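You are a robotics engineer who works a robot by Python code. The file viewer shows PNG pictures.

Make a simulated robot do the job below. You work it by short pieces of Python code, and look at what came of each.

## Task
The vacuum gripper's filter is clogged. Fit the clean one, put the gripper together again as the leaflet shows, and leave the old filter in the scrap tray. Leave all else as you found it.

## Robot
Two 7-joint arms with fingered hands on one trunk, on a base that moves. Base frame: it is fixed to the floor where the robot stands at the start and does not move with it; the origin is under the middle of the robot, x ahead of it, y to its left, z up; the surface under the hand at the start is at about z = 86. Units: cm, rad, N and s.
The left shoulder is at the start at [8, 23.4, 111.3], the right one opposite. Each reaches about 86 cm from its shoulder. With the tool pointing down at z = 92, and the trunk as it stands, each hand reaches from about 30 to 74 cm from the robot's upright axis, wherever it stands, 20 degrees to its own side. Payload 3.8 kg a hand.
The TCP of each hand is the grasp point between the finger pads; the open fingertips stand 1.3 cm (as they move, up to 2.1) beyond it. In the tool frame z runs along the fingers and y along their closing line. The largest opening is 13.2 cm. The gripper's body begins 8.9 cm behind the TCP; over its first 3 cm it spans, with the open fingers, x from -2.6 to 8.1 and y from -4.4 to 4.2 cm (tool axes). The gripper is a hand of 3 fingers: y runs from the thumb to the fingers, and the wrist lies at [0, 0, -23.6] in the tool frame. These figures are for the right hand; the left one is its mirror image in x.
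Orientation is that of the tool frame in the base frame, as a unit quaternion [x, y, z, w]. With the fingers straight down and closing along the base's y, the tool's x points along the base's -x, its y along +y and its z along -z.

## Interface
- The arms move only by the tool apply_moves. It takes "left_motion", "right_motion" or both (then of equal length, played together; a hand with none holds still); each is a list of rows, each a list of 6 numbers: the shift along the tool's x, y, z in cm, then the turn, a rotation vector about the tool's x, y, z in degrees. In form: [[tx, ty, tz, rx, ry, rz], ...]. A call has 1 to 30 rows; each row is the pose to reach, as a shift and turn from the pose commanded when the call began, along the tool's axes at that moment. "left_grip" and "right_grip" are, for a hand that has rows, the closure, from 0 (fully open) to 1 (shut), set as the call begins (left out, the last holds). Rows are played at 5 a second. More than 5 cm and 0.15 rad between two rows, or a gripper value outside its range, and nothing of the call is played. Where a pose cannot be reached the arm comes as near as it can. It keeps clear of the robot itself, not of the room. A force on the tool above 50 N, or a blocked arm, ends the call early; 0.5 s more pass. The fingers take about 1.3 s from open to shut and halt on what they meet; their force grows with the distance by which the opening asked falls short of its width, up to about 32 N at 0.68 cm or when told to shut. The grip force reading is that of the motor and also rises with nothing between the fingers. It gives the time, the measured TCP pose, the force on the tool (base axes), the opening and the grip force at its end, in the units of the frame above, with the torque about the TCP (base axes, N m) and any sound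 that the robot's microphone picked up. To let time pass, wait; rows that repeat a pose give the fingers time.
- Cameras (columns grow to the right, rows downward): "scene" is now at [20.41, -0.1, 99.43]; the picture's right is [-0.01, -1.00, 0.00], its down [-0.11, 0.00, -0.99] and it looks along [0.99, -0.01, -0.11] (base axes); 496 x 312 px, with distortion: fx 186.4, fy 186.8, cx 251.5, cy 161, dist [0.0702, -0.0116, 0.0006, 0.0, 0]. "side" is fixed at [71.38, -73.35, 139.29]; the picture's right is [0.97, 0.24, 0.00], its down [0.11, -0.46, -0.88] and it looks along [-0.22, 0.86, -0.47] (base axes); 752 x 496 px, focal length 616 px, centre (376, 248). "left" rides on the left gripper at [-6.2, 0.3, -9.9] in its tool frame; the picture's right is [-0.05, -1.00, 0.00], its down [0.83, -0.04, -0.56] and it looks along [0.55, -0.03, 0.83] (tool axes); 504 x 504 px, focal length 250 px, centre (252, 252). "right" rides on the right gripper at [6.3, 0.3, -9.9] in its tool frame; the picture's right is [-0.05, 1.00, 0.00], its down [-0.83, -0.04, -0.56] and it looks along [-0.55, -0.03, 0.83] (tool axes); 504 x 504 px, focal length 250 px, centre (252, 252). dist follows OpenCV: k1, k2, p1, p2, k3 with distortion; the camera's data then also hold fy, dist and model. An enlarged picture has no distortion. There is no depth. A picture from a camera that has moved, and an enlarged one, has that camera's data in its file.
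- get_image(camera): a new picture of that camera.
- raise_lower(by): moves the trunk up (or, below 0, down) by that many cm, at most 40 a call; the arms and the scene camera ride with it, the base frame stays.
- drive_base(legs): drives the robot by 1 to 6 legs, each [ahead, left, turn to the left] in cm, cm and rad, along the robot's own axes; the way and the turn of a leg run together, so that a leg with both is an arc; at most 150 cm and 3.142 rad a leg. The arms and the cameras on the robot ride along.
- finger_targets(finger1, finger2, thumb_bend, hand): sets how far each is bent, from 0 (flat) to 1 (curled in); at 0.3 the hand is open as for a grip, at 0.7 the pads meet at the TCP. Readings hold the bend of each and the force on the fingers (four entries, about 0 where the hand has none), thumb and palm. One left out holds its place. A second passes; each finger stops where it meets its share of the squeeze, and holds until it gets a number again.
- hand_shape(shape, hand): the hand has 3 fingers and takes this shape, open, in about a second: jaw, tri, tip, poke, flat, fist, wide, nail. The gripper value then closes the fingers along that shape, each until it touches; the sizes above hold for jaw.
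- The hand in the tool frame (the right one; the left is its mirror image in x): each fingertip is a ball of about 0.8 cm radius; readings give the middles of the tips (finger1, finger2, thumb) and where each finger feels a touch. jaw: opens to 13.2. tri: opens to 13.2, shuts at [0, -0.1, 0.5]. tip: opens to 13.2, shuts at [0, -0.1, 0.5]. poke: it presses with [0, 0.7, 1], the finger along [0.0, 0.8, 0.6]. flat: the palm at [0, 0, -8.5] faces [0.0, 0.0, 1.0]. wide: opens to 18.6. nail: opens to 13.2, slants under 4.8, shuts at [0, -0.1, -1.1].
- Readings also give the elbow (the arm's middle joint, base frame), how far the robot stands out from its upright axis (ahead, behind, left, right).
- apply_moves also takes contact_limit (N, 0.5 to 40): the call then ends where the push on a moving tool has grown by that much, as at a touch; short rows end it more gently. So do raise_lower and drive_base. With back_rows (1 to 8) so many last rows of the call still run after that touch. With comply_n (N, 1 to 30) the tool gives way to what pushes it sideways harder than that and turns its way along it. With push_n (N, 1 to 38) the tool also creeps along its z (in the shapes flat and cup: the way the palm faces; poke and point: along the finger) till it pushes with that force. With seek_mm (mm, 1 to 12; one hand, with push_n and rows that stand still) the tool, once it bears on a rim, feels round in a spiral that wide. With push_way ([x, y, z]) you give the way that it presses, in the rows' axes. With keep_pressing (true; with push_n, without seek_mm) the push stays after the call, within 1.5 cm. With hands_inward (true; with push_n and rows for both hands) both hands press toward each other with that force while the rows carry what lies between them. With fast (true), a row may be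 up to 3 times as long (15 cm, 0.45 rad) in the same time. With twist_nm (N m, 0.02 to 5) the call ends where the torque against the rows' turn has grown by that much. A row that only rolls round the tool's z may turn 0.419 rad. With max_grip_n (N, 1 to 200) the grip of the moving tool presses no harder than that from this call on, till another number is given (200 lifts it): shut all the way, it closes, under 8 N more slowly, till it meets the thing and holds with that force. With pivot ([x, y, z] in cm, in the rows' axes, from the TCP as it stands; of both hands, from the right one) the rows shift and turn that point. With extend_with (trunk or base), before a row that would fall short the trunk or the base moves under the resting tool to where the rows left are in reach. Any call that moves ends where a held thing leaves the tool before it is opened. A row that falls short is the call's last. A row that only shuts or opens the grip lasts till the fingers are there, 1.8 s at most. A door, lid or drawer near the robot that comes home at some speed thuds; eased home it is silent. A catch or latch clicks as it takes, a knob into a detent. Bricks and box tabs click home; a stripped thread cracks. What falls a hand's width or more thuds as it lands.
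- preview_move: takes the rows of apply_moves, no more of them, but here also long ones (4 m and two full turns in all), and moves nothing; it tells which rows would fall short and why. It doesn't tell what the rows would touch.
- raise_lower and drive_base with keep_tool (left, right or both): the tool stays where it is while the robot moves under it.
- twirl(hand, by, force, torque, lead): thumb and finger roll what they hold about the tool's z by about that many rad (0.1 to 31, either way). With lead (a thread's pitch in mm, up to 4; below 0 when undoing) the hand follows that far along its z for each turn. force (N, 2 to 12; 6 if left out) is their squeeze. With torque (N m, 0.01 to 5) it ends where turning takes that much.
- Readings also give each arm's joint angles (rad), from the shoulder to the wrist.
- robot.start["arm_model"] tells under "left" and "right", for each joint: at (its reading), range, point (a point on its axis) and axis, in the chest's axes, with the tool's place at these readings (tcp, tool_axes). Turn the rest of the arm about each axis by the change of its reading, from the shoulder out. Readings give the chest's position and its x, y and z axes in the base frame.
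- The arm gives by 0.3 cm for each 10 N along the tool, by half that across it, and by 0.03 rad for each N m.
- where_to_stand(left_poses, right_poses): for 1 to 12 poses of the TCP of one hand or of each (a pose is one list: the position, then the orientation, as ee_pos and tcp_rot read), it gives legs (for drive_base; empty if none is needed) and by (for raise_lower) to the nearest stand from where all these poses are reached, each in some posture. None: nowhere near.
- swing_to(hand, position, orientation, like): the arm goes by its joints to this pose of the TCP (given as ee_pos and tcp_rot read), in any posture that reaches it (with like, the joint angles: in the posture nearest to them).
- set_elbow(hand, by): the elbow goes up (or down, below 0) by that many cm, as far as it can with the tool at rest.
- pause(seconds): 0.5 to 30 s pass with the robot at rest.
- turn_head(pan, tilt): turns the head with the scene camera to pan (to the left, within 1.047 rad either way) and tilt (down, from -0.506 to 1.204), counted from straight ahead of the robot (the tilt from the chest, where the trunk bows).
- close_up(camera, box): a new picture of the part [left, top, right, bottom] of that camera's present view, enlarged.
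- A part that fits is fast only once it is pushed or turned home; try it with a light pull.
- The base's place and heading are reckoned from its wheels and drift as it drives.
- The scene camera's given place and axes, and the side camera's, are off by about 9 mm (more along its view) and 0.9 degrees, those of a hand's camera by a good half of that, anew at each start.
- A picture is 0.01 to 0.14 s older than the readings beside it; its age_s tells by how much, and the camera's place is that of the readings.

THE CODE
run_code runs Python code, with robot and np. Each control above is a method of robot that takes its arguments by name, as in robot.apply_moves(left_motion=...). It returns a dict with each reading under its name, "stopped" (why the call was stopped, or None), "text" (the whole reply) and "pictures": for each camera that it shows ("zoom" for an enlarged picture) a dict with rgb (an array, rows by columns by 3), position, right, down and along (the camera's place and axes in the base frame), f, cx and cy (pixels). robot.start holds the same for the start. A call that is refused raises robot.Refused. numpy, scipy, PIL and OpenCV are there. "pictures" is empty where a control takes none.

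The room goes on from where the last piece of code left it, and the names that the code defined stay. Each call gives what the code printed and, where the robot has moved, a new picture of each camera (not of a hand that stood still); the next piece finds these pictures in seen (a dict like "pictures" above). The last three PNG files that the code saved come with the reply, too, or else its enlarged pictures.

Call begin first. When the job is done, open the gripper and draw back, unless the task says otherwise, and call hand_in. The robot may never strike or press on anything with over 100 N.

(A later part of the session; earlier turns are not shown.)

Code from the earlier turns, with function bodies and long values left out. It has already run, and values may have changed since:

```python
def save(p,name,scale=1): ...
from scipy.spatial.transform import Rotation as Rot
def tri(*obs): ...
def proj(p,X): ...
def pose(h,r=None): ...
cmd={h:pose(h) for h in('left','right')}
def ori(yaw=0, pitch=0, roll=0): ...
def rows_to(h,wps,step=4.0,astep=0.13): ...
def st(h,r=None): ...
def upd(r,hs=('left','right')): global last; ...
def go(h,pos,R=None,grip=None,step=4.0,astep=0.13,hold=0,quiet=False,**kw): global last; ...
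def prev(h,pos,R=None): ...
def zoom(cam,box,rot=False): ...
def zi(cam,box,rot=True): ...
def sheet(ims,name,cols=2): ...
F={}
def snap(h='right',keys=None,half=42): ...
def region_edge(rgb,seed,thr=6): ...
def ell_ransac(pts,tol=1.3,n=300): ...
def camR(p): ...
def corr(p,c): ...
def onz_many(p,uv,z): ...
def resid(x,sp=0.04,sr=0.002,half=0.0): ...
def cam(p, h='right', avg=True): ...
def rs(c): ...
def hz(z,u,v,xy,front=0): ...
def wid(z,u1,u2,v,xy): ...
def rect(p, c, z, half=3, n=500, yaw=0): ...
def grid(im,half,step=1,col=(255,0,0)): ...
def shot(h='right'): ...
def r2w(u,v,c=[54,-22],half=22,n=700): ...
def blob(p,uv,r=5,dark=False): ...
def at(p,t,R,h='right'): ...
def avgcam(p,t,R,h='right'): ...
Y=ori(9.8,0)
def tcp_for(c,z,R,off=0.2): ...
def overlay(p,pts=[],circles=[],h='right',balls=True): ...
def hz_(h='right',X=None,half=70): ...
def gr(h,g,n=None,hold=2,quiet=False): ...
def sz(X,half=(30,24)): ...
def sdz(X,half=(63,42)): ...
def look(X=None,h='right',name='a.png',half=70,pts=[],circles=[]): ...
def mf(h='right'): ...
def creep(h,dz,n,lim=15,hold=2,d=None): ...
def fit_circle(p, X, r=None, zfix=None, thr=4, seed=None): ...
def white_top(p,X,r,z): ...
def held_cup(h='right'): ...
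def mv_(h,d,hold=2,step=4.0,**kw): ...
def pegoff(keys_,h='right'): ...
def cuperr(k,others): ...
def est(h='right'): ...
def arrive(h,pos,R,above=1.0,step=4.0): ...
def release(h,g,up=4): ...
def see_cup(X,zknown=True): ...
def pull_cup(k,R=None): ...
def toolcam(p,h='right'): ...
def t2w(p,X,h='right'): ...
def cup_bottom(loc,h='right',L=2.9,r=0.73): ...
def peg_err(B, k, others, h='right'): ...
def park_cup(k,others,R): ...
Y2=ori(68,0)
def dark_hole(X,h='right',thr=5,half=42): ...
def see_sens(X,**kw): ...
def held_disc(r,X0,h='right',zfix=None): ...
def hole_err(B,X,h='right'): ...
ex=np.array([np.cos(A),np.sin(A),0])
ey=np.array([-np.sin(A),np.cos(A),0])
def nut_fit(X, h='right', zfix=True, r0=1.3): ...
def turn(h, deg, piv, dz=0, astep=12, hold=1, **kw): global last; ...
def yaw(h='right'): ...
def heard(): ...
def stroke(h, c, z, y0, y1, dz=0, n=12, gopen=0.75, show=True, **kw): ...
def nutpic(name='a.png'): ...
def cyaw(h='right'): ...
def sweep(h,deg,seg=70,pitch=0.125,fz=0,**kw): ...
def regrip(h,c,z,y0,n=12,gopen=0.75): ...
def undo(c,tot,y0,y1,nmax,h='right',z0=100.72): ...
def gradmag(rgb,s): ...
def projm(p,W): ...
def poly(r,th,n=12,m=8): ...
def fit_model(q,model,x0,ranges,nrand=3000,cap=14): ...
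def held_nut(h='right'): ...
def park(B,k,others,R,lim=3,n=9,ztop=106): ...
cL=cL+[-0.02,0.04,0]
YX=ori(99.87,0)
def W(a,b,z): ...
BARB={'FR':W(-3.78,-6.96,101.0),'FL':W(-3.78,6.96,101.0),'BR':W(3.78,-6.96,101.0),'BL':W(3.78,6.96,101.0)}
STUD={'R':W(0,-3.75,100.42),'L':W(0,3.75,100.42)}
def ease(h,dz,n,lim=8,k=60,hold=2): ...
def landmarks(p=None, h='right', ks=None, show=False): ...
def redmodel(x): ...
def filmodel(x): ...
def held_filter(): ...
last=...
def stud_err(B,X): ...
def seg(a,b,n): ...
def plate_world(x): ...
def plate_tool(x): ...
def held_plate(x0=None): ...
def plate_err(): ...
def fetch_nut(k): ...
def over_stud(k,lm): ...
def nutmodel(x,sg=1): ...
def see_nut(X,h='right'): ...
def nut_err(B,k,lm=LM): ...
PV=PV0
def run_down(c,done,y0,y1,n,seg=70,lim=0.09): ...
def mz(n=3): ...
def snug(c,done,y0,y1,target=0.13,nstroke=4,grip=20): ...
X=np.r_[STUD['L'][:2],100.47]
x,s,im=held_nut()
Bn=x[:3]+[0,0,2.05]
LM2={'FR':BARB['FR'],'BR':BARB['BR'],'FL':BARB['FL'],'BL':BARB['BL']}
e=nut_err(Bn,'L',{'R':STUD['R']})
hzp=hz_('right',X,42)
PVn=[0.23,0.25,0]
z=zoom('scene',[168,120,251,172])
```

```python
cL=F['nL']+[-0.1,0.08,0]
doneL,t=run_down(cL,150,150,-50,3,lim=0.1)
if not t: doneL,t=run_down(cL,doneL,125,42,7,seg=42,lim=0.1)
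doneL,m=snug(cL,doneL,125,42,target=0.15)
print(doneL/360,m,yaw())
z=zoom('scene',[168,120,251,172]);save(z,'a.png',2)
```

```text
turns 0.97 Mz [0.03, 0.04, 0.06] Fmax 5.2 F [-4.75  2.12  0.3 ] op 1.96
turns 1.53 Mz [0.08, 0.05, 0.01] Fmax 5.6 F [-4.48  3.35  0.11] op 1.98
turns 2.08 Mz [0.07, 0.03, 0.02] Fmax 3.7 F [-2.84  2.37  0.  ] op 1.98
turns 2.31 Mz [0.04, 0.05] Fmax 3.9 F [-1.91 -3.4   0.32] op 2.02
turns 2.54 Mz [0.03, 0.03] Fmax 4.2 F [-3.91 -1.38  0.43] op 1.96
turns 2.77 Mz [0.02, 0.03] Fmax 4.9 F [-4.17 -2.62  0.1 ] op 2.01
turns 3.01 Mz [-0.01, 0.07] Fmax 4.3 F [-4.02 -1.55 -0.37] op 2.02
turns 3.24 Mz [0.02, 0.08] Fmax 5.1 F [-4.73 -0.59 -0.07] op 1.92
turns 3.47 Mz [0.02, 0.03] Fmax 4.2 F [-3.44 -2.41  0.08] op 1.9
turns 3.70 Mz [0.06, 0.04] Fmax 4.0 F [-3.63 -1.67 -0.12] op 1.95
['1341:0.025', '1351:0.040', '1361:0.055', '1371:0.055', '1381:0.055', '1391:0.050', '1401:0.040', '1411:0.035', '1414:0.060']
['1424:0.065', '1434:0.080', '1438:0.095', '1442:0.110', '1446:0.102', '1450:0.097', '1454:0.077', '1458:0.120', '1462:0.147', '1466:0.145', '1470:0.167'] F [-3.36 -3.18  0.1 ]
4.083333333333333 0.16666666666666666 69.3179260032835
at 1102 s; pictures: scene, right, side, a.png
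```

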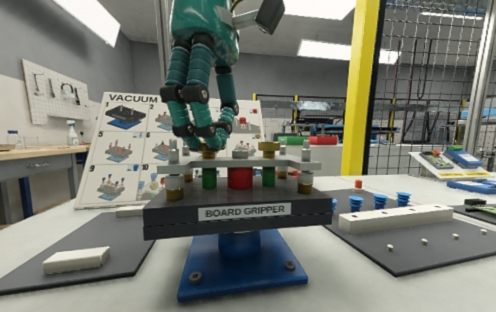

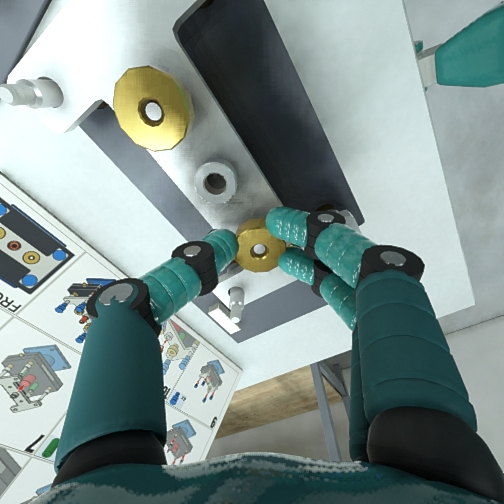

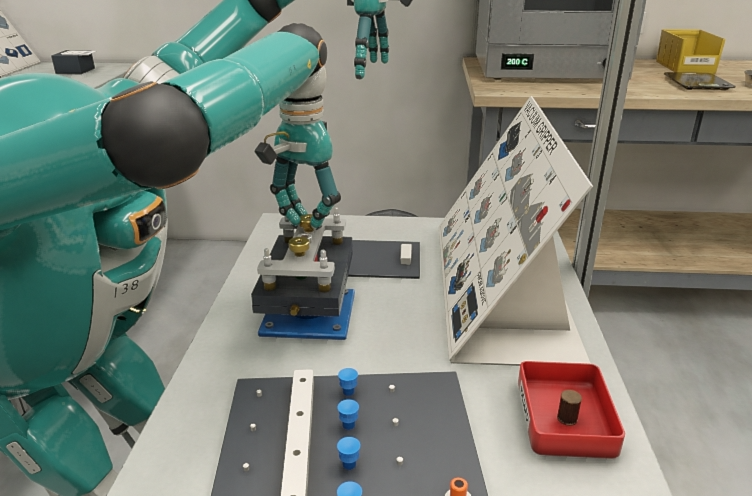

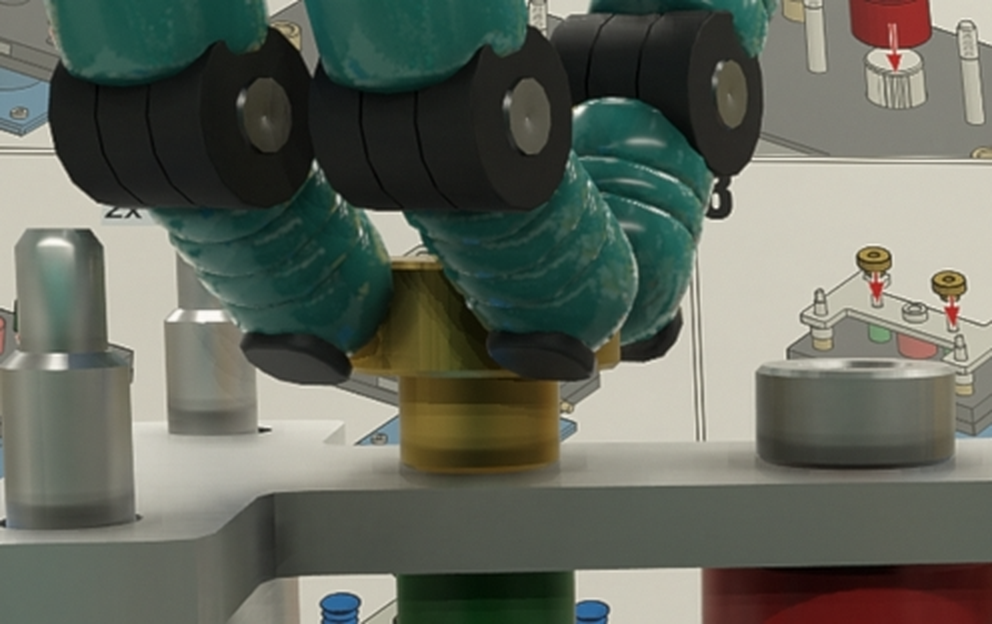

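```python
gr('right',0.74,hold=3,quiet=True); mv_('right',[0,0,6.5],step=1,hold=0)
def fetch_cup(k,R):
    X=np.r_[F[k][:2],89.58]
    go('right',[*cmd['right'][0][:2],107.2],None,quiet=True)
    go('right',[X[0],X[1],107],R,grip=0.72,quiet=True)
    arrive('right',tcp_for(X,92.3,R,0.25),R)
    c,r,n=see_cup(X); print(k,'seen',c,r,n); assert n>50 and abs(r-1.237)<0.05 and np.linalg.norm(c-X)<0.6
    e=tcp_for(c,0,R,0.25)-est(); print(e[:2])
    mv_('right',[e[0]*0.8,e[1]*0.8,88.85-92.3],step=0.8,hold=2)
    gr('right',1.0,16,hold=8); assert 1.2<last['right_opening']<1.75
    assert ease('right',0.3,3,lim=6)
    mv_('right',[0,0,3],step=1,hold=0)
    go('right',[*cmd['right'][0][:2],107.5],None,quiet=True)
def over_barb(k,lm,R=None):
    R=R or Y; X=np.r_[BARB[k][:2],101.05]
    go('right',[X[0],X[1],107.5],R,quiet=True,hold=1)
    c,loc,n=held_cup(); B,nb,rs_=cup_bottom(loc); print('rim',loc,'bottom',B,nb,rs_); assert np.linalg.norm((B-loc)[:2])<0.25
    go('right',X-R.apply(B)+[0,0,2.6],R,step=1,hold=2,quiet=True)
    o,ims=landmarks(ks={k:BARB[k],**lm}); rel=o[0]-np.median(o[1:],0); print('barb rel',rel)
    e=t2w(hz_('right',X,48),B)-X-np.r_[o[0],0]; print('  err',e)
    def err():
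        o,_=landmarks(ks=lm); e=t2w(hz_('right',X,48),B)-X-np.r_[np.median(o,0)+rel,0]; print('  err',e); return e
    mv_('right',[-e[0]*0.8,-e[1]*0.8,0.9-e[2]],step=1)
    e=err(); mv_('right',[-e[0]*0.8,-e[1]*0.8,0.35-e[2]])
    e=err(); sheet(ims,'b.png',3); look(X+[0,0,0.6]); return e
fetch_cup('c3',Y2)
e=over_barb('BL',{'FL':BARB['FL'],'L':STUD['L']})
```

```text
c3 seen [ 58.06 -32.55  89.58] 1.2281408893845336 89
[-0.1   0.09]
right t=1115.1 pos [ 58.29 -32.63  89.12] ypr [67.98  0.06 -0.1 ] F [0.1, 0.1, 0.0] M [0.03, -0.03, 0.0] open 1.56 gf 15.7 stop: None
   tips [[1.25, 1.34, 0.54], [-1.17, 1.59, 0.55], [-0.02, -1.51, 0.36]] [7.1, 6.2, 0.1, 0.1, 13.4, 0.0]
  z cmd 89.15 [ 58.38 -32.71  89.34] F [ 0.03 -0.3   0.12] M [0.01, -0.01, 0.0] op 1.56  
  z cmd 89.45 [ 58.41 -32.68  89.76] F [-0.42  0.19  0.08] M [-0.01, 0.0, 0.06] op 1.57  
  z cmd 89.75 [ 58.41 -32.57  90.07] F [-0.26 -0.06  0.06] M [0.01, 0.03, -0.01] op 1.56  
rim [-0.15  0.27 -0.55] bottom [-0.25  0.2   2.35] 32 0.01453269337086166
    BL [-0.01  0.14] 8.0
    FL [-0.02  0.07] 8.0
    L [-0.05  0.16] 8.0
barb rel [0.02 0.03]
  err [ 0.15 -0.37  2.92]
    FL [-0.02  0.02] 8.0
    L [-0.05  0.11] 8.0
  err [0.05 0.08 0.81]
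    FL [0.02 0.03] 8.0
    L [0.01 0.12] 8.0
  err [0.03 0.01 0.5 ]
at 1125 s; pictures: scene, right, side, b.png, a.png
```

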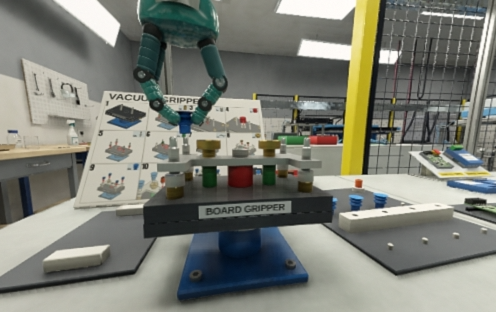

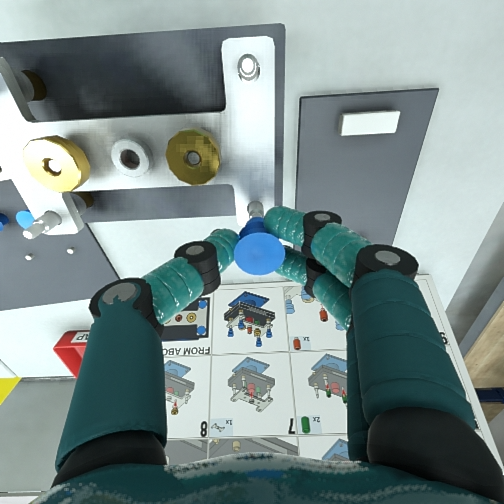

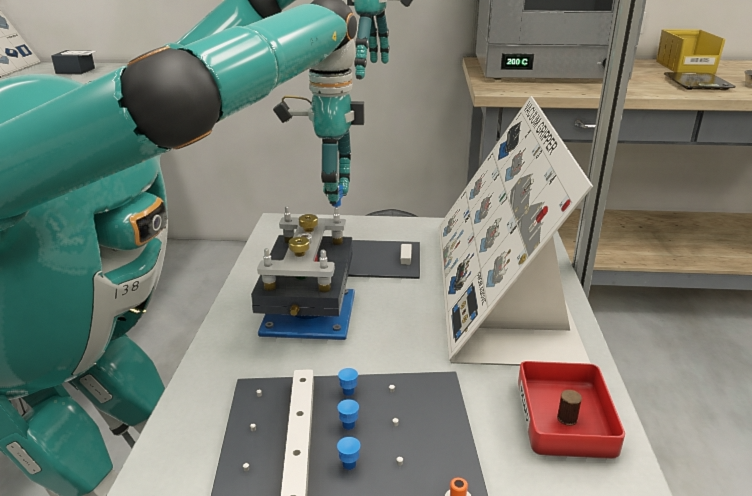

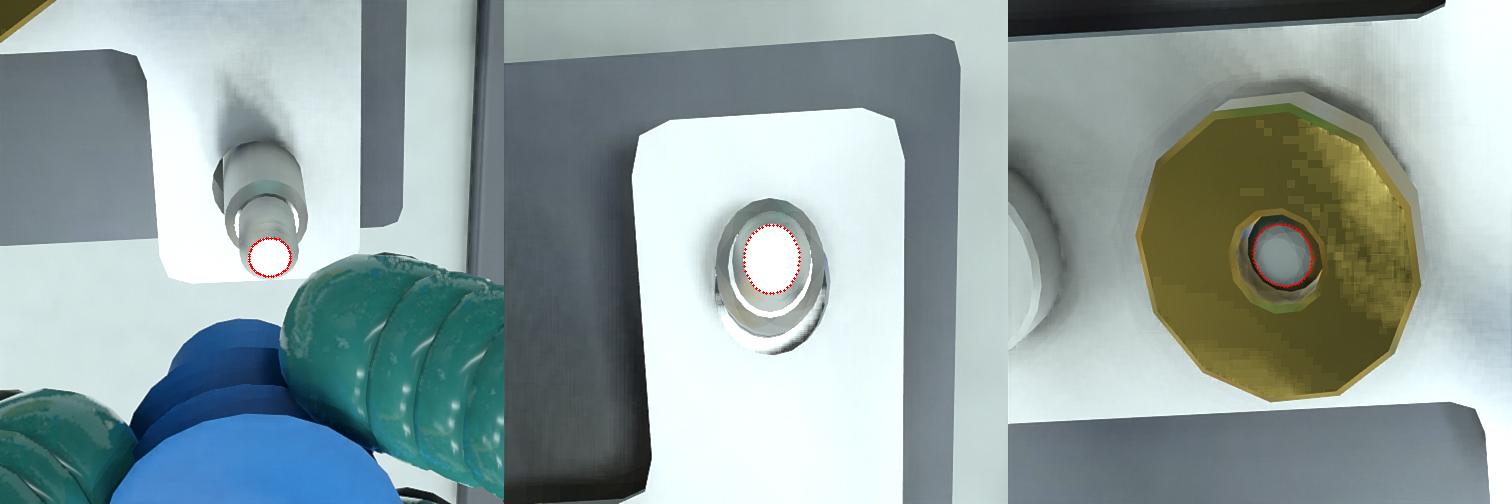

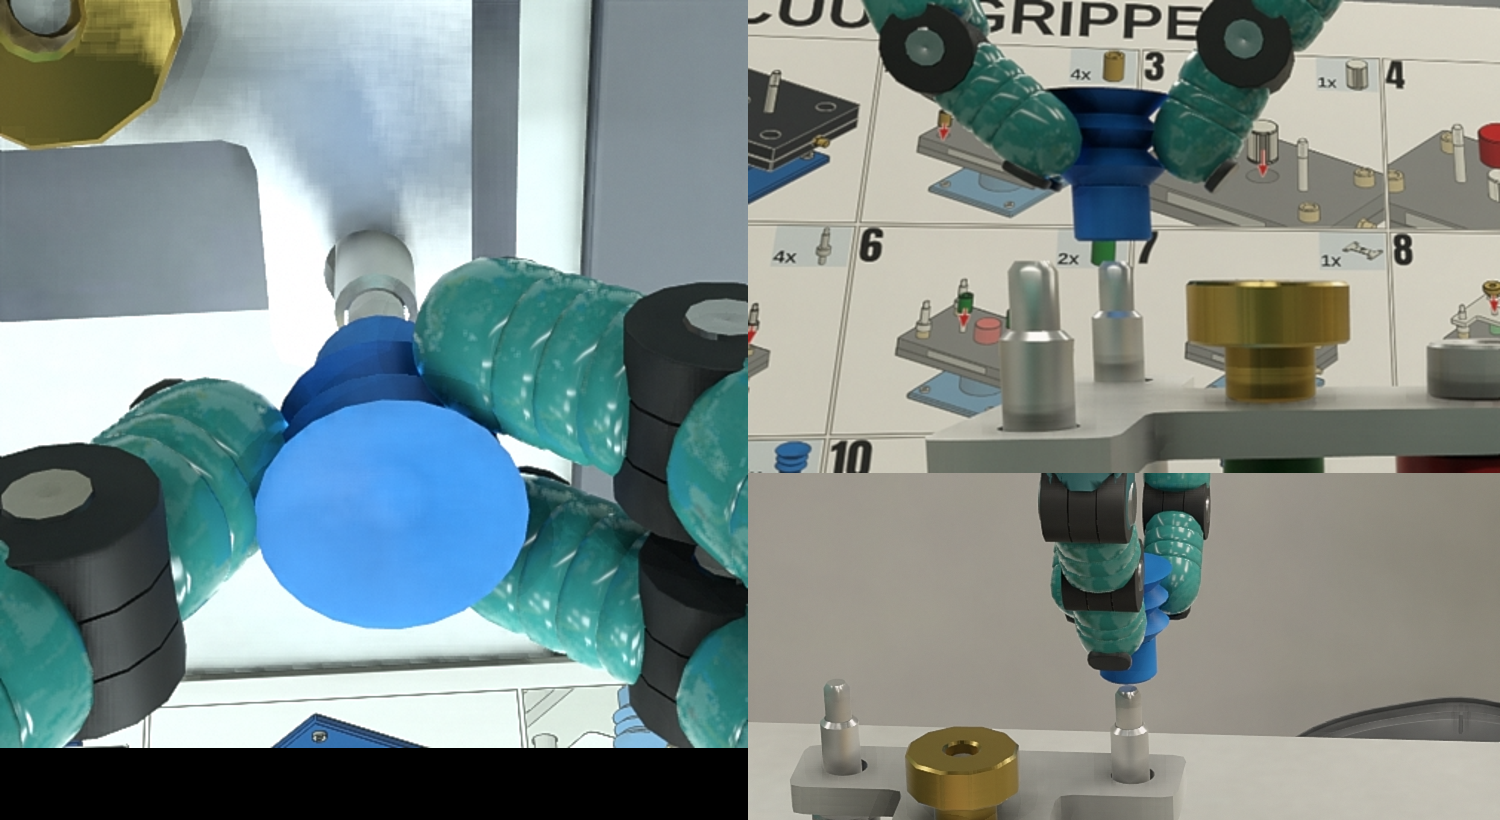

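```python
mv_('right',[-0.02,-0.02,0])
ok=ease('right',-0.2,4,lim=4)
if ok: ok=ease('right',-0.12,10,lim=11)
look(np.r_[BARB['BL'][:2],101]);
```

```text
z cmd 103.32 [ 44.3    8.5  103.65] F [-0.11  0.16 -0.13] M [0.01, 0.01, 0.02] op 1.49  
  z cmd 103.12 [ 44.21   8.6  103.33] F [-0.19  0.07 -0.05] M [-0.03, -0.02, -0.03] op 1.49  
  z cmd 102.92 [ 44.25   8.38 103.05] F [-0.21 -0.11  0.44] M [0.0, 0.0, -0.01] op 1.49  
  z cmd 102.72 [ 44.21   8.56 102.87] F [ 0.22 -0.37  0.3 ] M [-0.02, -0.02, 0.04] op 1.49  
  z cmd 102.60 [ 44.14   8.46 102.78] F [-0.13 -0.46 -0.4 ] M [-0.02, 0.01, 0.01] op 1.49  
  z cmd 102.48 [ 44.22   8.43 102.76] F [-0.05 -0.05  0.06] M [0.02, 0.03, -0.01] op 1.49  
  z cmd 102.36 [ 44.22   8.57 102.44] F [ 0.17 -0.09 -0.38] M [0.0, 0.01, 0.02] op 1.49  
  z cmd 102.24 [ 44.37   8.59 102.34] F [-0.07 -0.14  0.03] M [0.0, 0.03, -0.01] op 1.55  
  z cmd 102.12 [ 44.38   8.59 102.26] F [-0.05 -0.05  0.75] M [0.0, 0.0, -0.01] op 1.55  
  z cmd 102.00 [ 44.36   8.59 102.31] F [-0.01 -0.7   3.78] M [0.03, 0.0, -0.03] op 1.56  ['heard: snap']
  z cmd 101.88 [ 44.35   8.58 102.3 ] F [ 0.03 -0.34  5.26] M [0.0, -0.02, 0.0] op 1.55  
  z cmd 102.28 [ 44.35   8.59 102.28] F [ 0.29 -1.12  6.09] M [0.02, -0.01, -0.01] op 1.56  
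  z cmd 102.16 [ 44.27   8.42 102.31] F [0.09 0.29 9.74] M [0.01, 0.02, -0.04] op 1.56  
  z cmd 102.04 [ 44.27   8.44 102.3 ] F [ 0.51  0.   11.03] M [0.0, -0.02, -0.04] op 1.56
at 1136 s; pictures: scene, right, side, a.png
```

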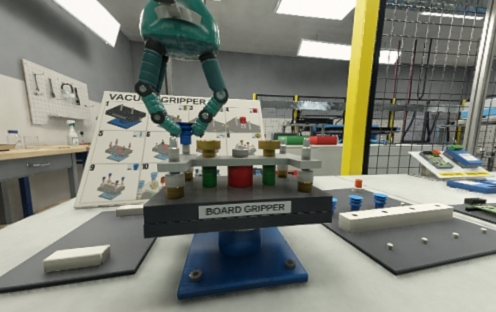

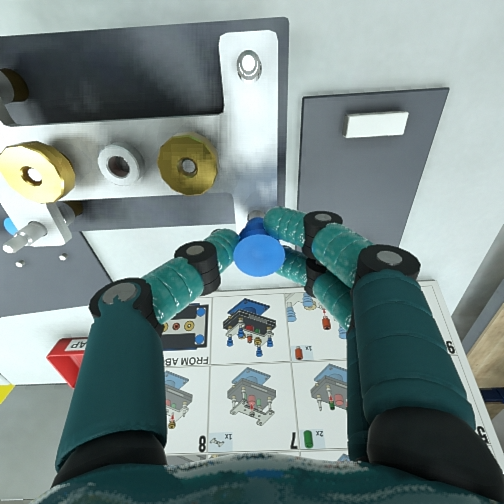

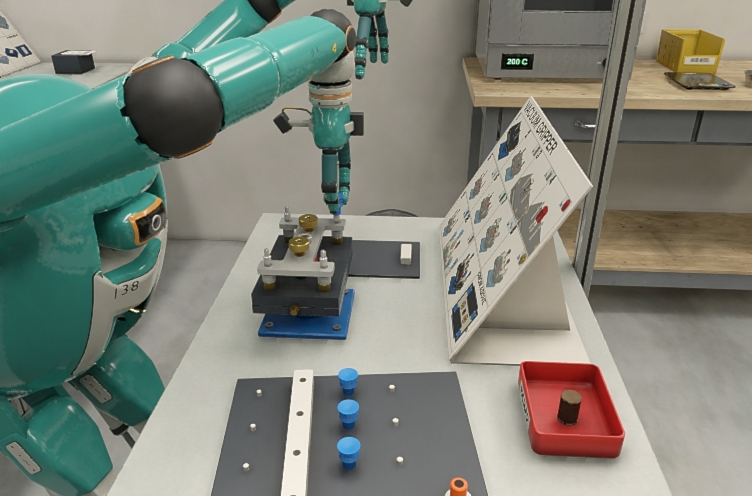

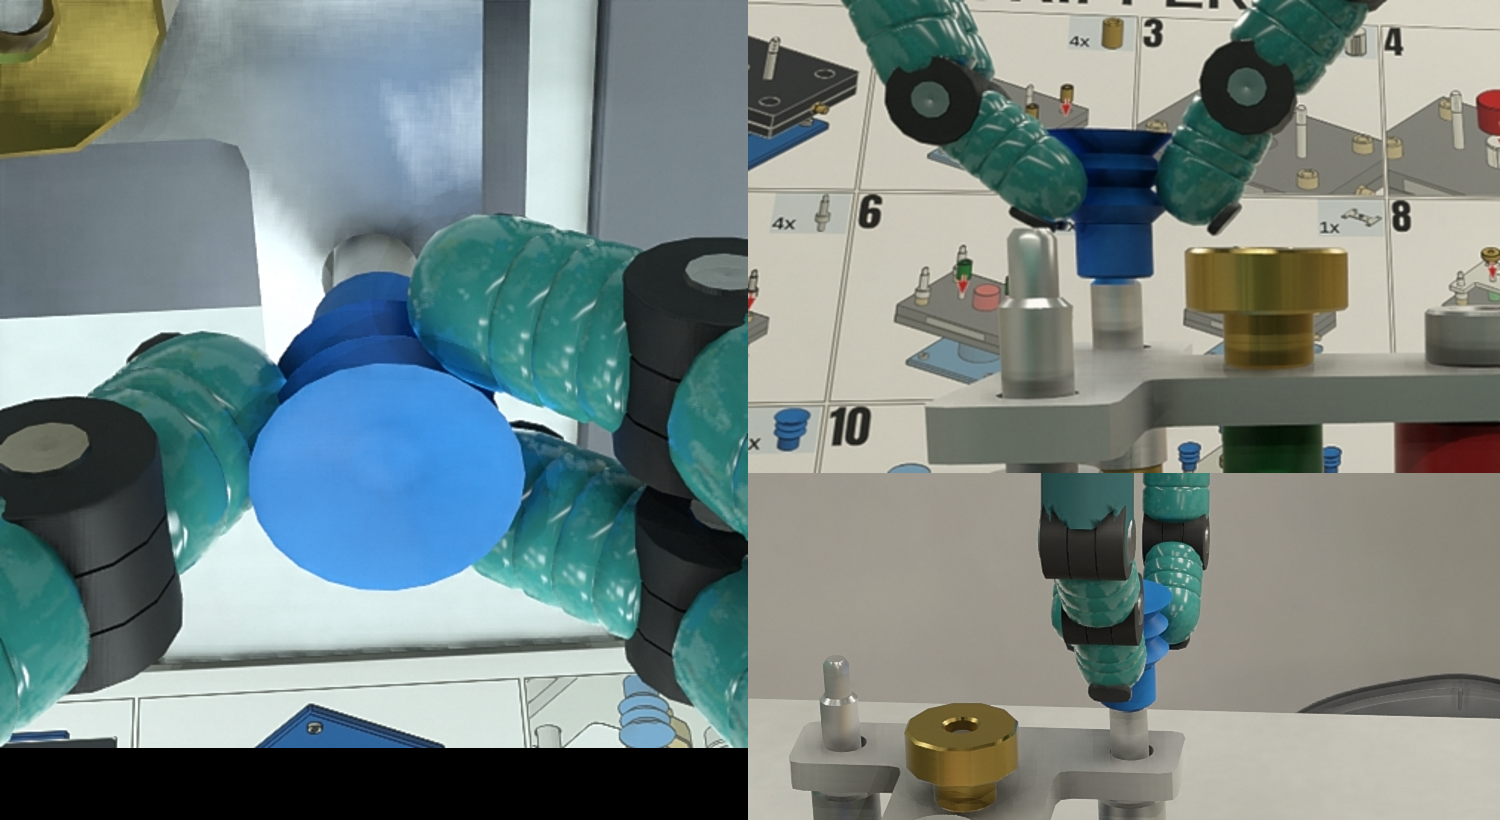

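```python
import inspect
_go=go
def go(h,pos,R=None,grip=None,step=4.0,astep=0.13,hold=0,quiet=False,**kw):
    global last
    rows,end=rows_to(h,[(pos,R)],step,astep)
    if len(rows)+hold>30:
        p0,R0=cmd[h]; R=R or R0
        mid=(p0+np.array(pos))/2; Rm=R0*Rot.from_rotvec((R0.inv()*R).as_rotvec()/2)
        r=go(h,mid,Rm,grip,step,astep,0,quiet,**kw)
        if r['stopped']: return r
        return go(h,pos,R,grip,step,astep,hold,quiet,**kw)
    rows+= [rows[-1]]*hold
    a={h+'_motion':rows}
    if grip is not None: a[h+'_grip']=grip
    r=robot.apply_moves(**a,**kw); last=r
    p,Rr=pose(h,r)
    if r['stopped'] or np.linalg.norm(p-end[0])>1.5: cmd[h]=(p,Rr); print('RESYNC',r['stopped'],p,end[0])
    else: cmd[h]=end
    if not quiet: st(h)
    return r
def light_pull(h='right',nmax=10,f=-1.8):
    while mf(h)[2]>2.5: mv_(h,[0,0,0.12])
    n=0;log=[]
    while n<nmax and mf(h)[2]>f:
        mv_(h,[0,0,0.08]); n+=1; log.append(round(float(mf(h)[2]),1))
        if heard(): print(heard())
    print('pull',log); held=mf(h)[2]<=f
    mv_(h,[0,0,-0.08*n],step=0.2,hold=2); print('back',mf(h)); return held
print(light_pull())
release('right',0.72,2.5)
d=[]
for i in range(4):
    mv_('right',[0,0,0.6],hold=1); d.append(est()-cmd['right'][0])
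d=np.mean(d,0); print('offset',d)
cmd['right']=(cmd['right'][0]+d-[0.05,0,0.12],cmd['right'][1]); print(cmd['right'][0],yaw(),cyaw())
print(see_cup(F['cBL']),F['cBL'])
```

```text
pull [0.9, -0.4, -0.2, -0.4, -0.4, -0.5, -1.9]
back [-0.23 -0.57  1.87]
True
released: open 3.78 F [0.24 0.17 0.68]
offset [-0.09 -0.12 -0.26]
[ 44.21   8.45 107.16] 9.98427523515067 9.98390671324498
(array([ 44.39,   8.77, 103.  ]), np.float64(1.2327112280635302), 88) [ 44.41   8.66 103.  ]
at 1151 s; pictures: scene, right, side, 1755_zoom.png
```

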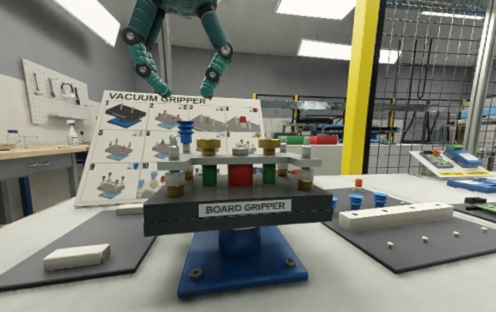

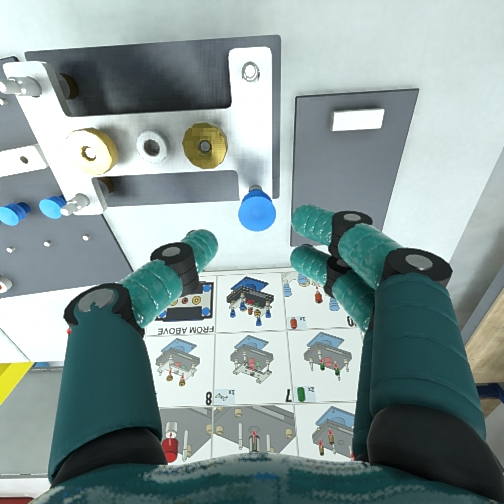

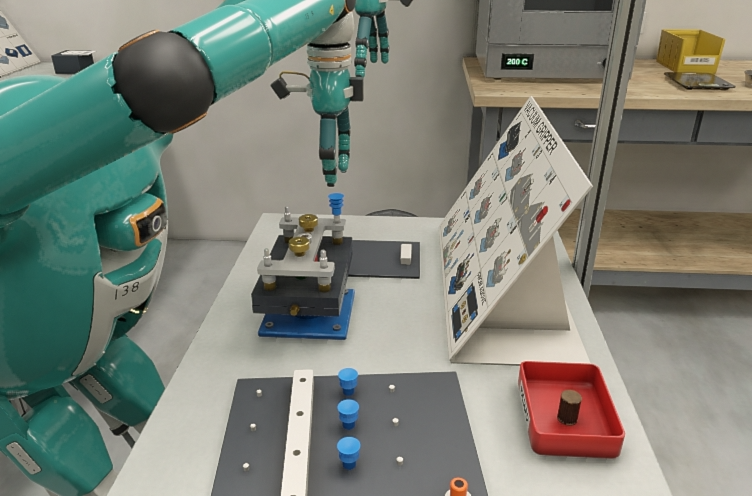

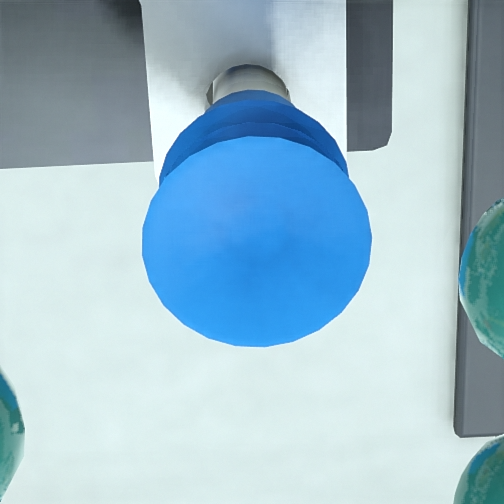

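```python
def lm_good(lm):
    out={}
    for k,X in lm.items():
        X=np.r_[X[:2],100.47] if k in STUD else np.r_[X[:2],101.05]; r0=0.30 if k in STUD else 0.235
        p=hz_('right',X,42); u,v=proj(p,X)
        if not(50<u<454 and 50<v<454): continue
        x,s,im=fit_model(p,lambda x:poly(r0,0,24,2)+[x[0],x[1],X[2]],X[:2],[0.3,0.3],400,cap=8)
        if s>7.2 and np.linalg.norm(x-X[:2])<0.3: out[k]=x-X[:2]
    print('   ',{k:v for k,v in out.items()}); return out
def over_barb(k,lm,R=None):
    R=R or Y; X=np.r_[BARB[k][:2],101.05]
    go('right',[X[0],X[1],107.5],R,quiet=True,hold=1)
    c,loc,n=held_cup(); B,nb,rs_=cup_bottom(loc); print('rim',loc,'bottom',B,nb,rs_); assert np.linalg.norm((B-loc)[:2])<0.25
    go('right',X-R.apply(B)+[0,0,2.6],R,step=1,hold=2,quiet=True)
    o0=lm_good({k:BARB[k],**lm}); ob=o0.get(k,np.median(list(o0.values()),0) if o0 else np.zeros(2))
    e=t2w(hz_('right',X,48),B)-X-np.r_[ob,0]; print('  err',e)
    def err():
        o=lm_good(lm); d=[o[j]-o0[j] for j in o if j in o0]; d=np.median(d,0) if d else np.zeros(2)
        e=t2w(hz_('right',X,48),B)-X-np.r_[ob+d,0]; print('  err',e); return e
    mv_('right',[-e[0]*0.7,-e[1]*0.7,0.9-e[2]],step=1)
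    e=err(); mv_('right',[-e[0]*0.8,-e[1]*0.8,0.35-e[2]])
    e=err(); look(X+[0,0,0.6]); return e
fetch_cup('c2',Y2)
e=over_barb('FL',{'FR':BARB['FR'],'BR':BARB['BR'],'L':STUD['L'],'R':STUD['R']})
```

```text
c2 seen [ 56.41 -26.53  89.58] 1.2401903742311484 90
[0.29 0.39]
right t=1160.4 pos [ 56.58 -26.6   89.1 ] ypr [67.83  0.25  0.03] F [0.0, 0.8, -0.1] M [-0.02, 0.0, 0.01] open 1.6 gf 12.0 stop: None
   tips [[1.19, 1.52, 0.47], [-1.11, 1.4, 0.56], [0.04, -1.59, 0.31]] [4.6, 5.0, 0.0, 0.0, 9.5, 0.0]
  z cmd 89.15 [ 56.52 -26.69  89.28] F [-0.88 -0.86 -0.51] M [0.0, 0.02, 0.0] op 1.59  
  z cmd 89.45 [ 56.72 -26.65  89.75] F [ 0.18  0.2  -0.07] M [0.02, 0.0, -0.01] op 1.59  
  z cmd 89.75 [ 56.65 -26.67  90.  ] F [-0.03 -0.1   0.03] M [-0.02, 0.0, 0.01] op 1.59  
rim [-0.03  0.21 -0.58] bottom [-0.09  0.23  2.32] 32 0.0021837430731874163
    {'FL': array([0.05, 0.03]), 'R': array([ 0.06, -0.  ])}
  err [ 0.02 -0.05  2.73]
    {'BR': array([0.07, 0.1 ]), 'R': array([0.09, 0.06])}
  err [0.03 0.02 0.86]
    {'FR': array([-0.04,  0.09]), 'BR': array([-0.07,  0.1 ])}
  err [-0.05  0.01  0.21]
at 1170 s; pictures: scene, right, side, a.png
```

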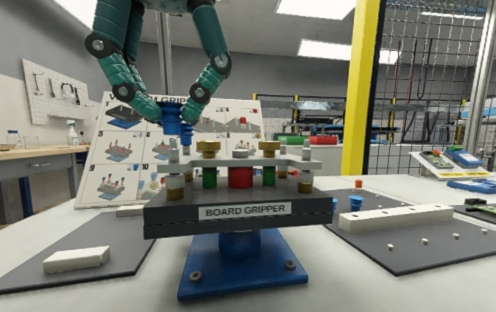

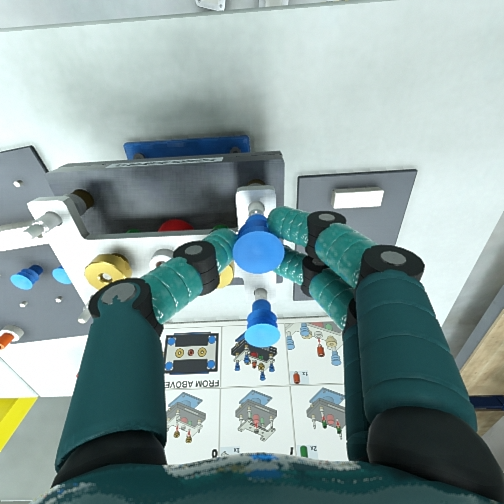

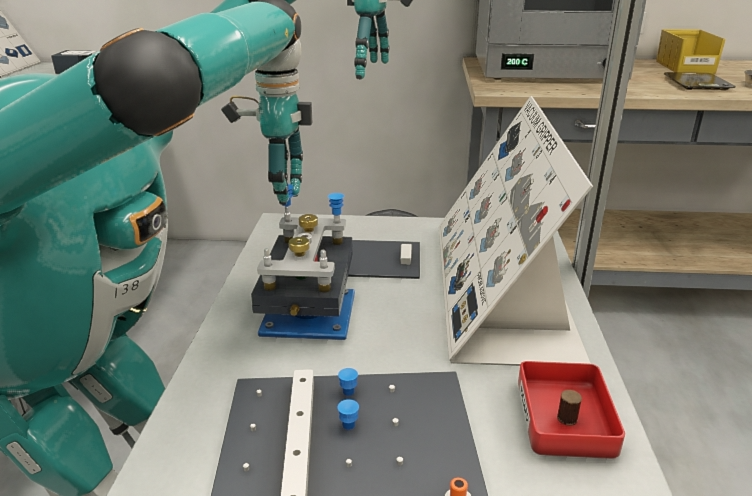

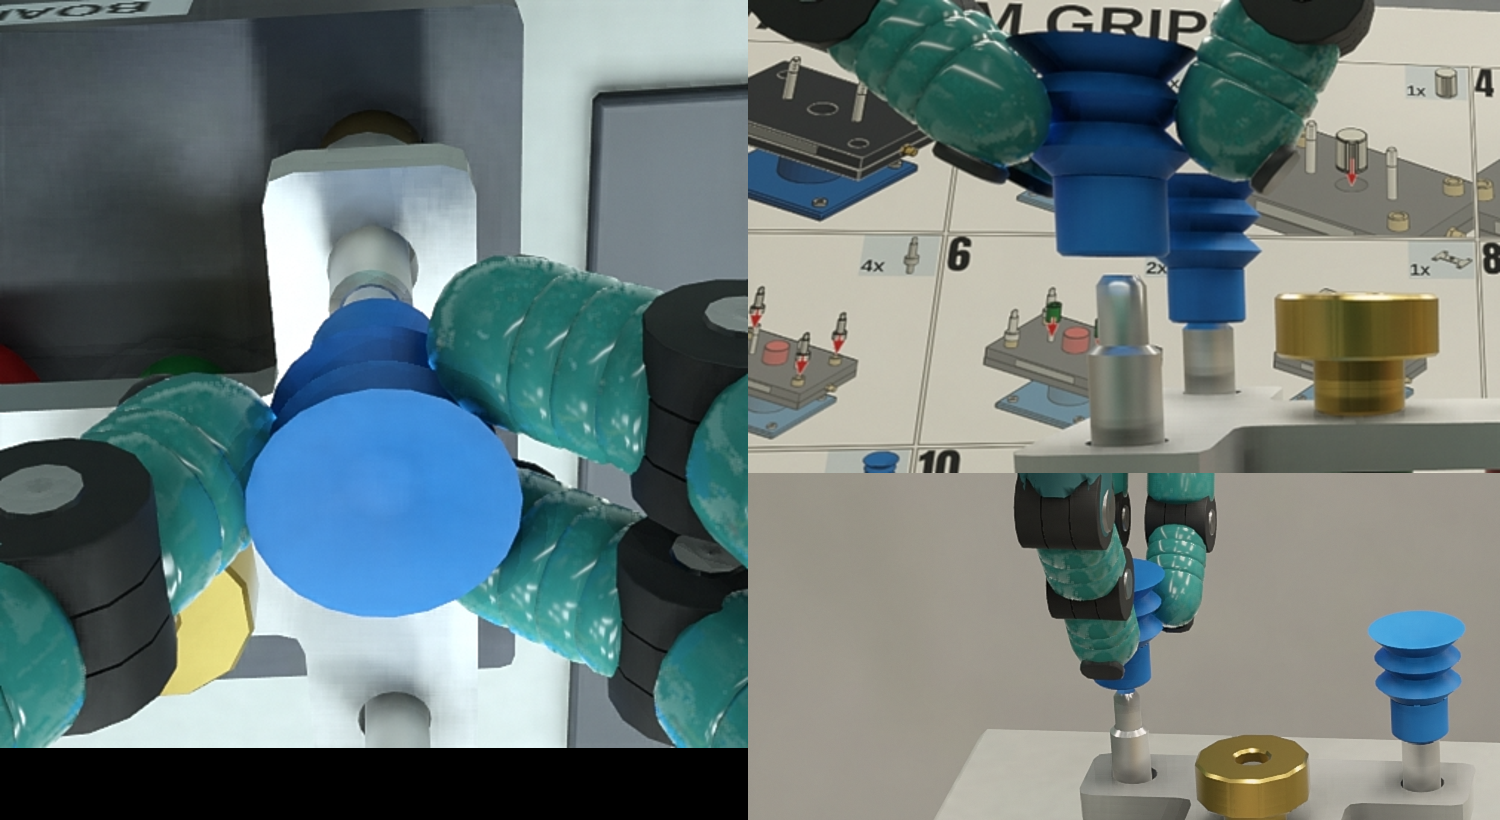

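```python
def press_home(nfree=4,nmax=12):
    ok=ease('right',-0.2,nfree,lim=4); snap=False
    assert ok
    for i in range(nmax):
        ok=ease('right',-0.12,1,lim=12); snap=snap or bool(heard())
        if (snap and mf()[2]>6.5) or not ok: break
    print('snap',snap); return snap
mv_('right',[0.08,-0.04,0])
assert press_home(3)
assert light_pull()
release('right',0.72,5)
print(see_cup(F['cFL']),F['cFL'])
fetch_cup('c1',Y2)
e=over_barb('BR',{'FR':BARB['FR'],'L':STUD['L'],'R':STUD['R']})
```

```text
z cmd 103.42 [ 36.94   7.25 103.58] F [ 0.05  0.02 -0.03] M [0.0, -0.02, 0.03] op 1.48  
  z cmd 103.22 [ 37.04   7.05 103.35] F [ 0.37 -0.14 -0.48] M [0.01, 0.01, -0.03] op 1.48  
  z cmd 103.02 [ 36.95   7.17 103.11] F [-0.09 -0.06 -0.42] M [-0.01, -0.01, 0.01] op 1.48  
  z cmd 102.90 [ 37.02   7.05 103.03] F [ 0.37 -0.08 -0.26] M [-0.04, -0.01, 0.03] op 1.48  
  z cmd 102.78 [ 36.99   7.13 102.97] F [ 0.27 -0.19  0.31] M [-0.02, -0.02, 0.0] op 1.48  
  z cmd 102.66 [ 37.11   7.17 102.89] F [ 0.01 -0.11 -0.29] M [-0.03, 0.01, 0.03] op 1.48  
  z cmd 102.54 [ 37.06   7.1  102.69] F [-0.42  0.34 -0.56] M [-0.01, 0.0, 0.02] op 1.48  
  z cmd 102.42 [ 37.02   7.13 102.49] F [ 0.39 -0.06 -0.06] M [0.0, 0.01, 0.02] op 1.48  
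  z cmd 102.30 [ 36.92   7.17 102.38] F [ 0.    0.1  -0.35] M [0.0, 0.0, -0.03] op 1.48  
  z cmd 102.18 [ 37.05   7.23 102.31] F [0.22 0.2  0.8 ] M [-0.01, 0.01, 0.0] op 1.48  
  z cmd 102.06 [ 37.06   7.23 102.26] F [0.25 0.29 2.05] M [0.0, 0.01, -0.01] op 1.55  
  z cmd 101.94 [ 37.01   7.09 102.04] F [-0.02  0.03  5.36] M [-0.01, -0.03, -0.01] op 1.46  ['heard: snap']
  z cmd 101.82 [ 37.15   6.98 102.1 ] F [0.12 0.06 6.99] M [-0.01, -0.01, 0.0] op 1.46  
snap True
pull [0.1, -0.8, -0.8, -0.9, -0.6, -0.5, -3.2]
back [0.18 0.3  1.29]
released: open 3.67 F [0.05 0.03 0.44]
(array([ 37.02,   7.33, 103.  ]), np.float64(1.238545124180647), 89) [ 36.97   7.37 103.  ]
c1 seen [ 54.62 -20.86  89.58] 1.235675993616747 90
[0.09 0.35]
right t=1201.6 pos [ 54.81 -20.96  89.14] ypr [67.98  0.35  0.1 ] F [1.3, -1.4, -0.1] M [0.0, -0.01, 0.01] open 1.52 gf 11.1 stop: None
   tips [[1.23, 1.39, 0.47], [-1.21, 1.54, 0.5], [-0.01, -1.48, 0.42]] [5.1, 5.0, 0.1, 0.0, 9.9, 0.1]
  z cmd 89.15 [ 54.8  -20.95  89.25] F [ 0.45 -0.03 -0.42] M [0.01, 0.05, -0.02] op 1.52  
  z cmd 89.45 [ 55.03 -20.97  89.56] F [-0.29  0.04 -0.08] M [0.03, 0.0, 0.0] op 1.52  
  z cmd 89.75 [ 54.79 -20.87  89.86] F [ 0.03  0.12 -0.05] M [-0.04, 0.01, -0.01] op 1.52  
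rim [-0.14  0.33 -0.56] bottom [-0.18  0.24  2.34] 32 0.00414888493640253
    {'BR': array([0.17, 0.06]), 'FR': array([0.11, 0.04]), 'L': array([0.12, 0.13]), 'R': array([0.11, 0.04])}
  err [-0.17 -0.07  2.8 ]
    {'FR': array([ 0.02, -0.02]), 'L': array([ 0.02, -0.02]), 'R': array([ 0.01, -0.04])}
  err [-0.1   0.04  0.72]
    {'FR': array([0.09, 0.01]), 'L': array([0.11, 0.05]), 'R': array([ 0.1 , -0.03])}
  err [0.01 0.04 0.53]
at 1211 s; pictures: scene, right, side, a.png
```

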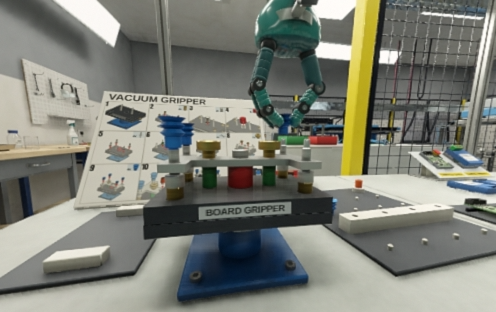

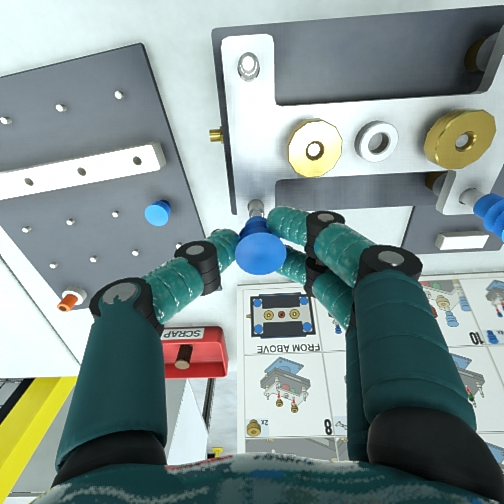

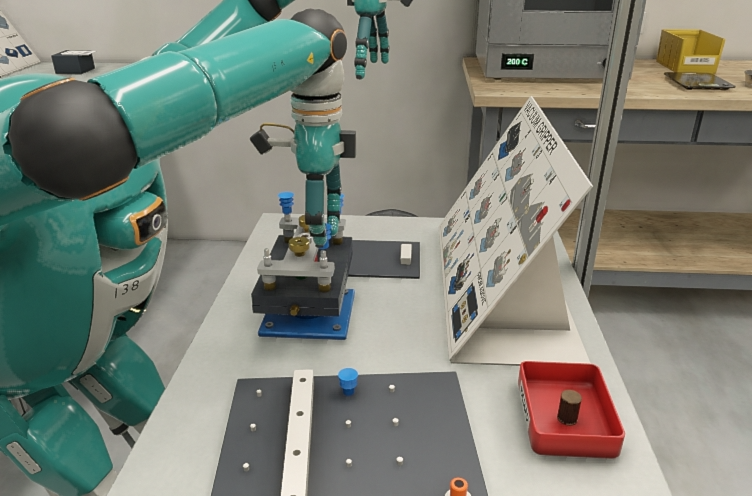

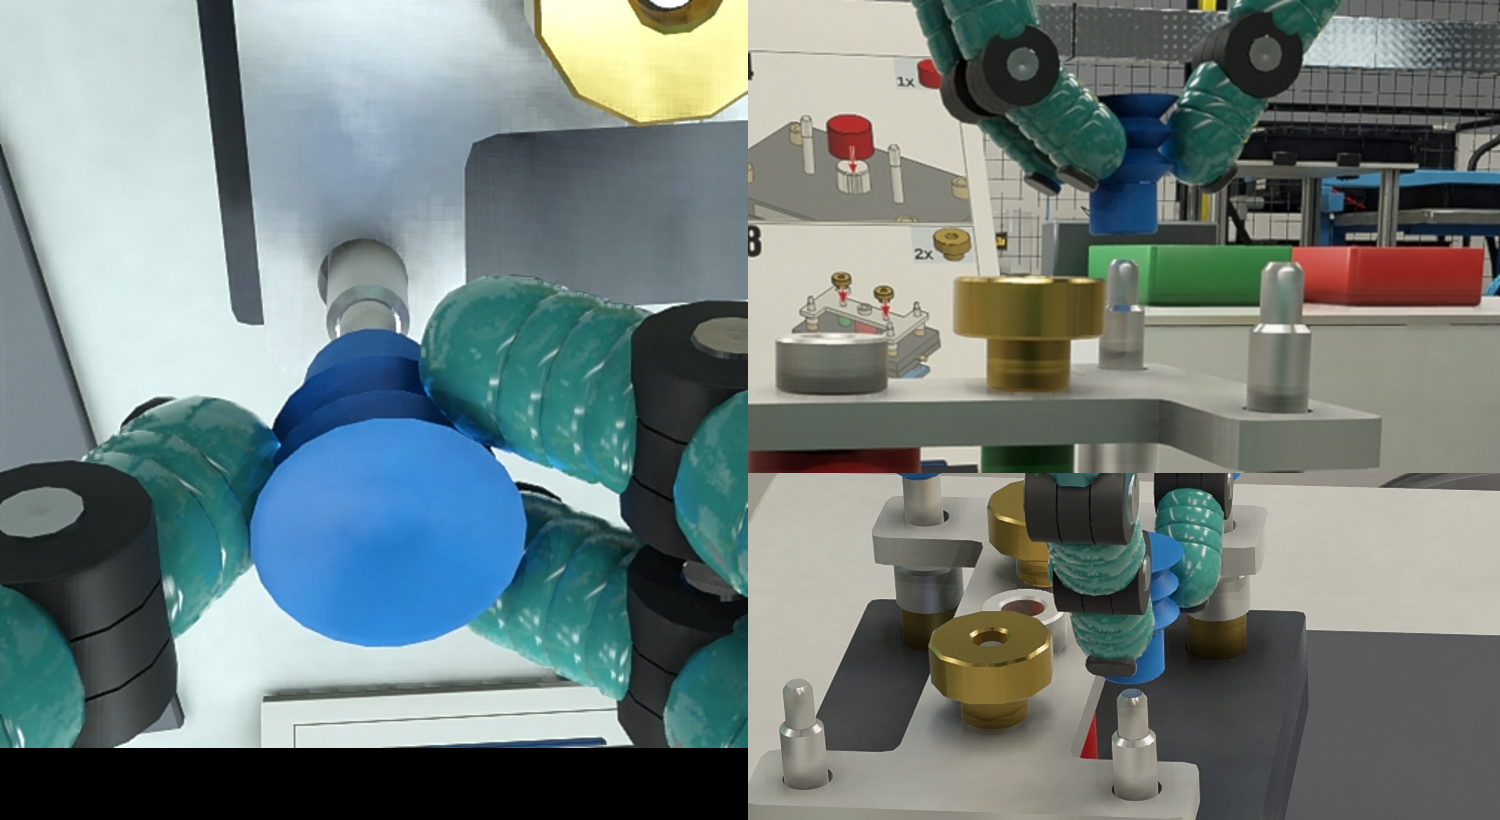

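```python
mv_('right',[-0.02,-0.03,0])
assert press_home(4)
assert light_pull()
release('right',0.72,5)
print(see_cup(F['cBR']),F['cBR'])
fetch_cup('c0',Y)
e=over_barb('FR',{'L':STUD['L'],'R':STUD['R']})
```

```text
z cmd 103.52 [ 46.89  -5.31 103.71] F [ 0.42  0.06 -0.23] M [0.0, -0.02, -0.02] op 1.51  
  z cmd 103.32 [ 46.84  -5.38 103.46] F [-0.25  0.08 -0.47] M [0.0, 0.0, -0.02] op 1.51  
  z cmd 103.12 [ 46.71  -5.37 103.28] F [-0.03 -0.08 -0.12] M [-0.01, 0.02, -0.02] op 1.51  
  z cmd 102.92 [ 46.85  -5.23 103.01] F [-0.15  0.09  0.12] M [0.0, 0.0, -0.01] op 1.51  
  z cmd 102.80 [ 46.9   -5.38 102.87] F [-0.36  0.1   0.38] M [-0.02, -0.02, -0.02] op 1.51  
  z cmd 102.68 [ 46.94  -5.35 102.93] F [-0.35  0.22 -0.26] M [0.02, 0.01, -0.02] op 1.51  
  z cmd 102.56 [ 46.84  -5.44 102.68] F [ 0.47  0.26 -0.15] M [0.01, -0.02, -0.03] op 1.51  
  z cmd 102.44 [ 46.77  -5.31 102.57] F [ 0.23 -0.26  0.08] M [0.0, 0.01, 0.0] op 1.52  
  z cmd 102.32 [ 46.87  -5.41 102.41] F [ 0.14  0.04 -0.44] M [0.04, -0.01, 0.01] op 1.52  
  z cmd 102.20 [ 46.94  -5.38 102.41] F [-0.13 -0.13  0.14] M [0.0, 0.01, -0.03] op 1.5  
  z cmd 102.08 [ 46.85  -5.4  102.28] F [0.68 0.24 1.35] M [0.01, -0.03, 0.01] op 1.49  
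  z cmd 101.96 [ 46.73  -5.4  102.21] F [0.37 0.06 2.17] M [-0.02, -0.01, 0.0] op 1.51  
  z cmd 101.84 [ 46.71  -5.37 102.19] F [-0.06 -0.13  4.79] M [0.0, 0.0, -0.02] op 1.52  ['heard: snap']
  z cmd 101.72 [ 46.78  -5.35 102.18] F [ 0.5  -0.55  6.91] M [-0.04, -0.02, 0.02] op 1.55  
snap True
pull [-0.1, 0.1, -0.5, -0.4, -0.8, -0.1, -2.2]
back [-0.11  0.19  0.76]
released: open 3.83 F [ 0.05 -0.09  0.05]
(array([ 46.87,  -5.15, 102.98]), np.float64(1.221214430765126), 89) [ 46.8   -5.06 102.98]
c0 seen [ 52.94 -15.26  89.58] 1.235229031549747 88
[0.22 0.23]
right t=1241.7 pos [ 53.05 -15.42  89.02] ypr [ 9.52  0.12 -0.1 ] F [-0.6, 0.8, -0.4] M [-0.02, -0.02, 0.01] open 1.6 gf 15.4 stop: None
   tips [[1.18, 1.48, 0.41], [-1.21, 1.49, 0.5], [0.0, -1.51, 0.34]] [6.9, 5.0, 0.1, 0.0, 12.0, 0.0]
  z cmd 89.15 [ 52.99 -15.58  89.22] F [-0.17  0.56 -0.52] M [0.03, 0.02, -0.03] op 1.59  
  z cmd 89.45 [ 53.13 -15.53  89.55] F [-0.22 -0.39  0.17] M [-0.03, -0.04, -0.02] op 1.59  
  z cmd 89.75 [ 52.94 -15.53  89.84] F [ 0.22 -0.04 -0.21] M [0.0, -0.02, -0.01] op 1.59  
rim [-0.03  0.35 -0.63] bottom [-0.07  0.29  2.27] 32 0.0025890144209203547
    {'FR': array([ 0.02, -0.01]), 'L': array([0.02, 0.03]), 'R': array([ 0.05, -0.05])}
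  err [0.04 0.05 2.78]
    {}
  err [-0.08  0.04  0.93]
    {}
  err [0.07 0.   0.41]
at 1250 s; pictures: scene, right, side, a.png
```

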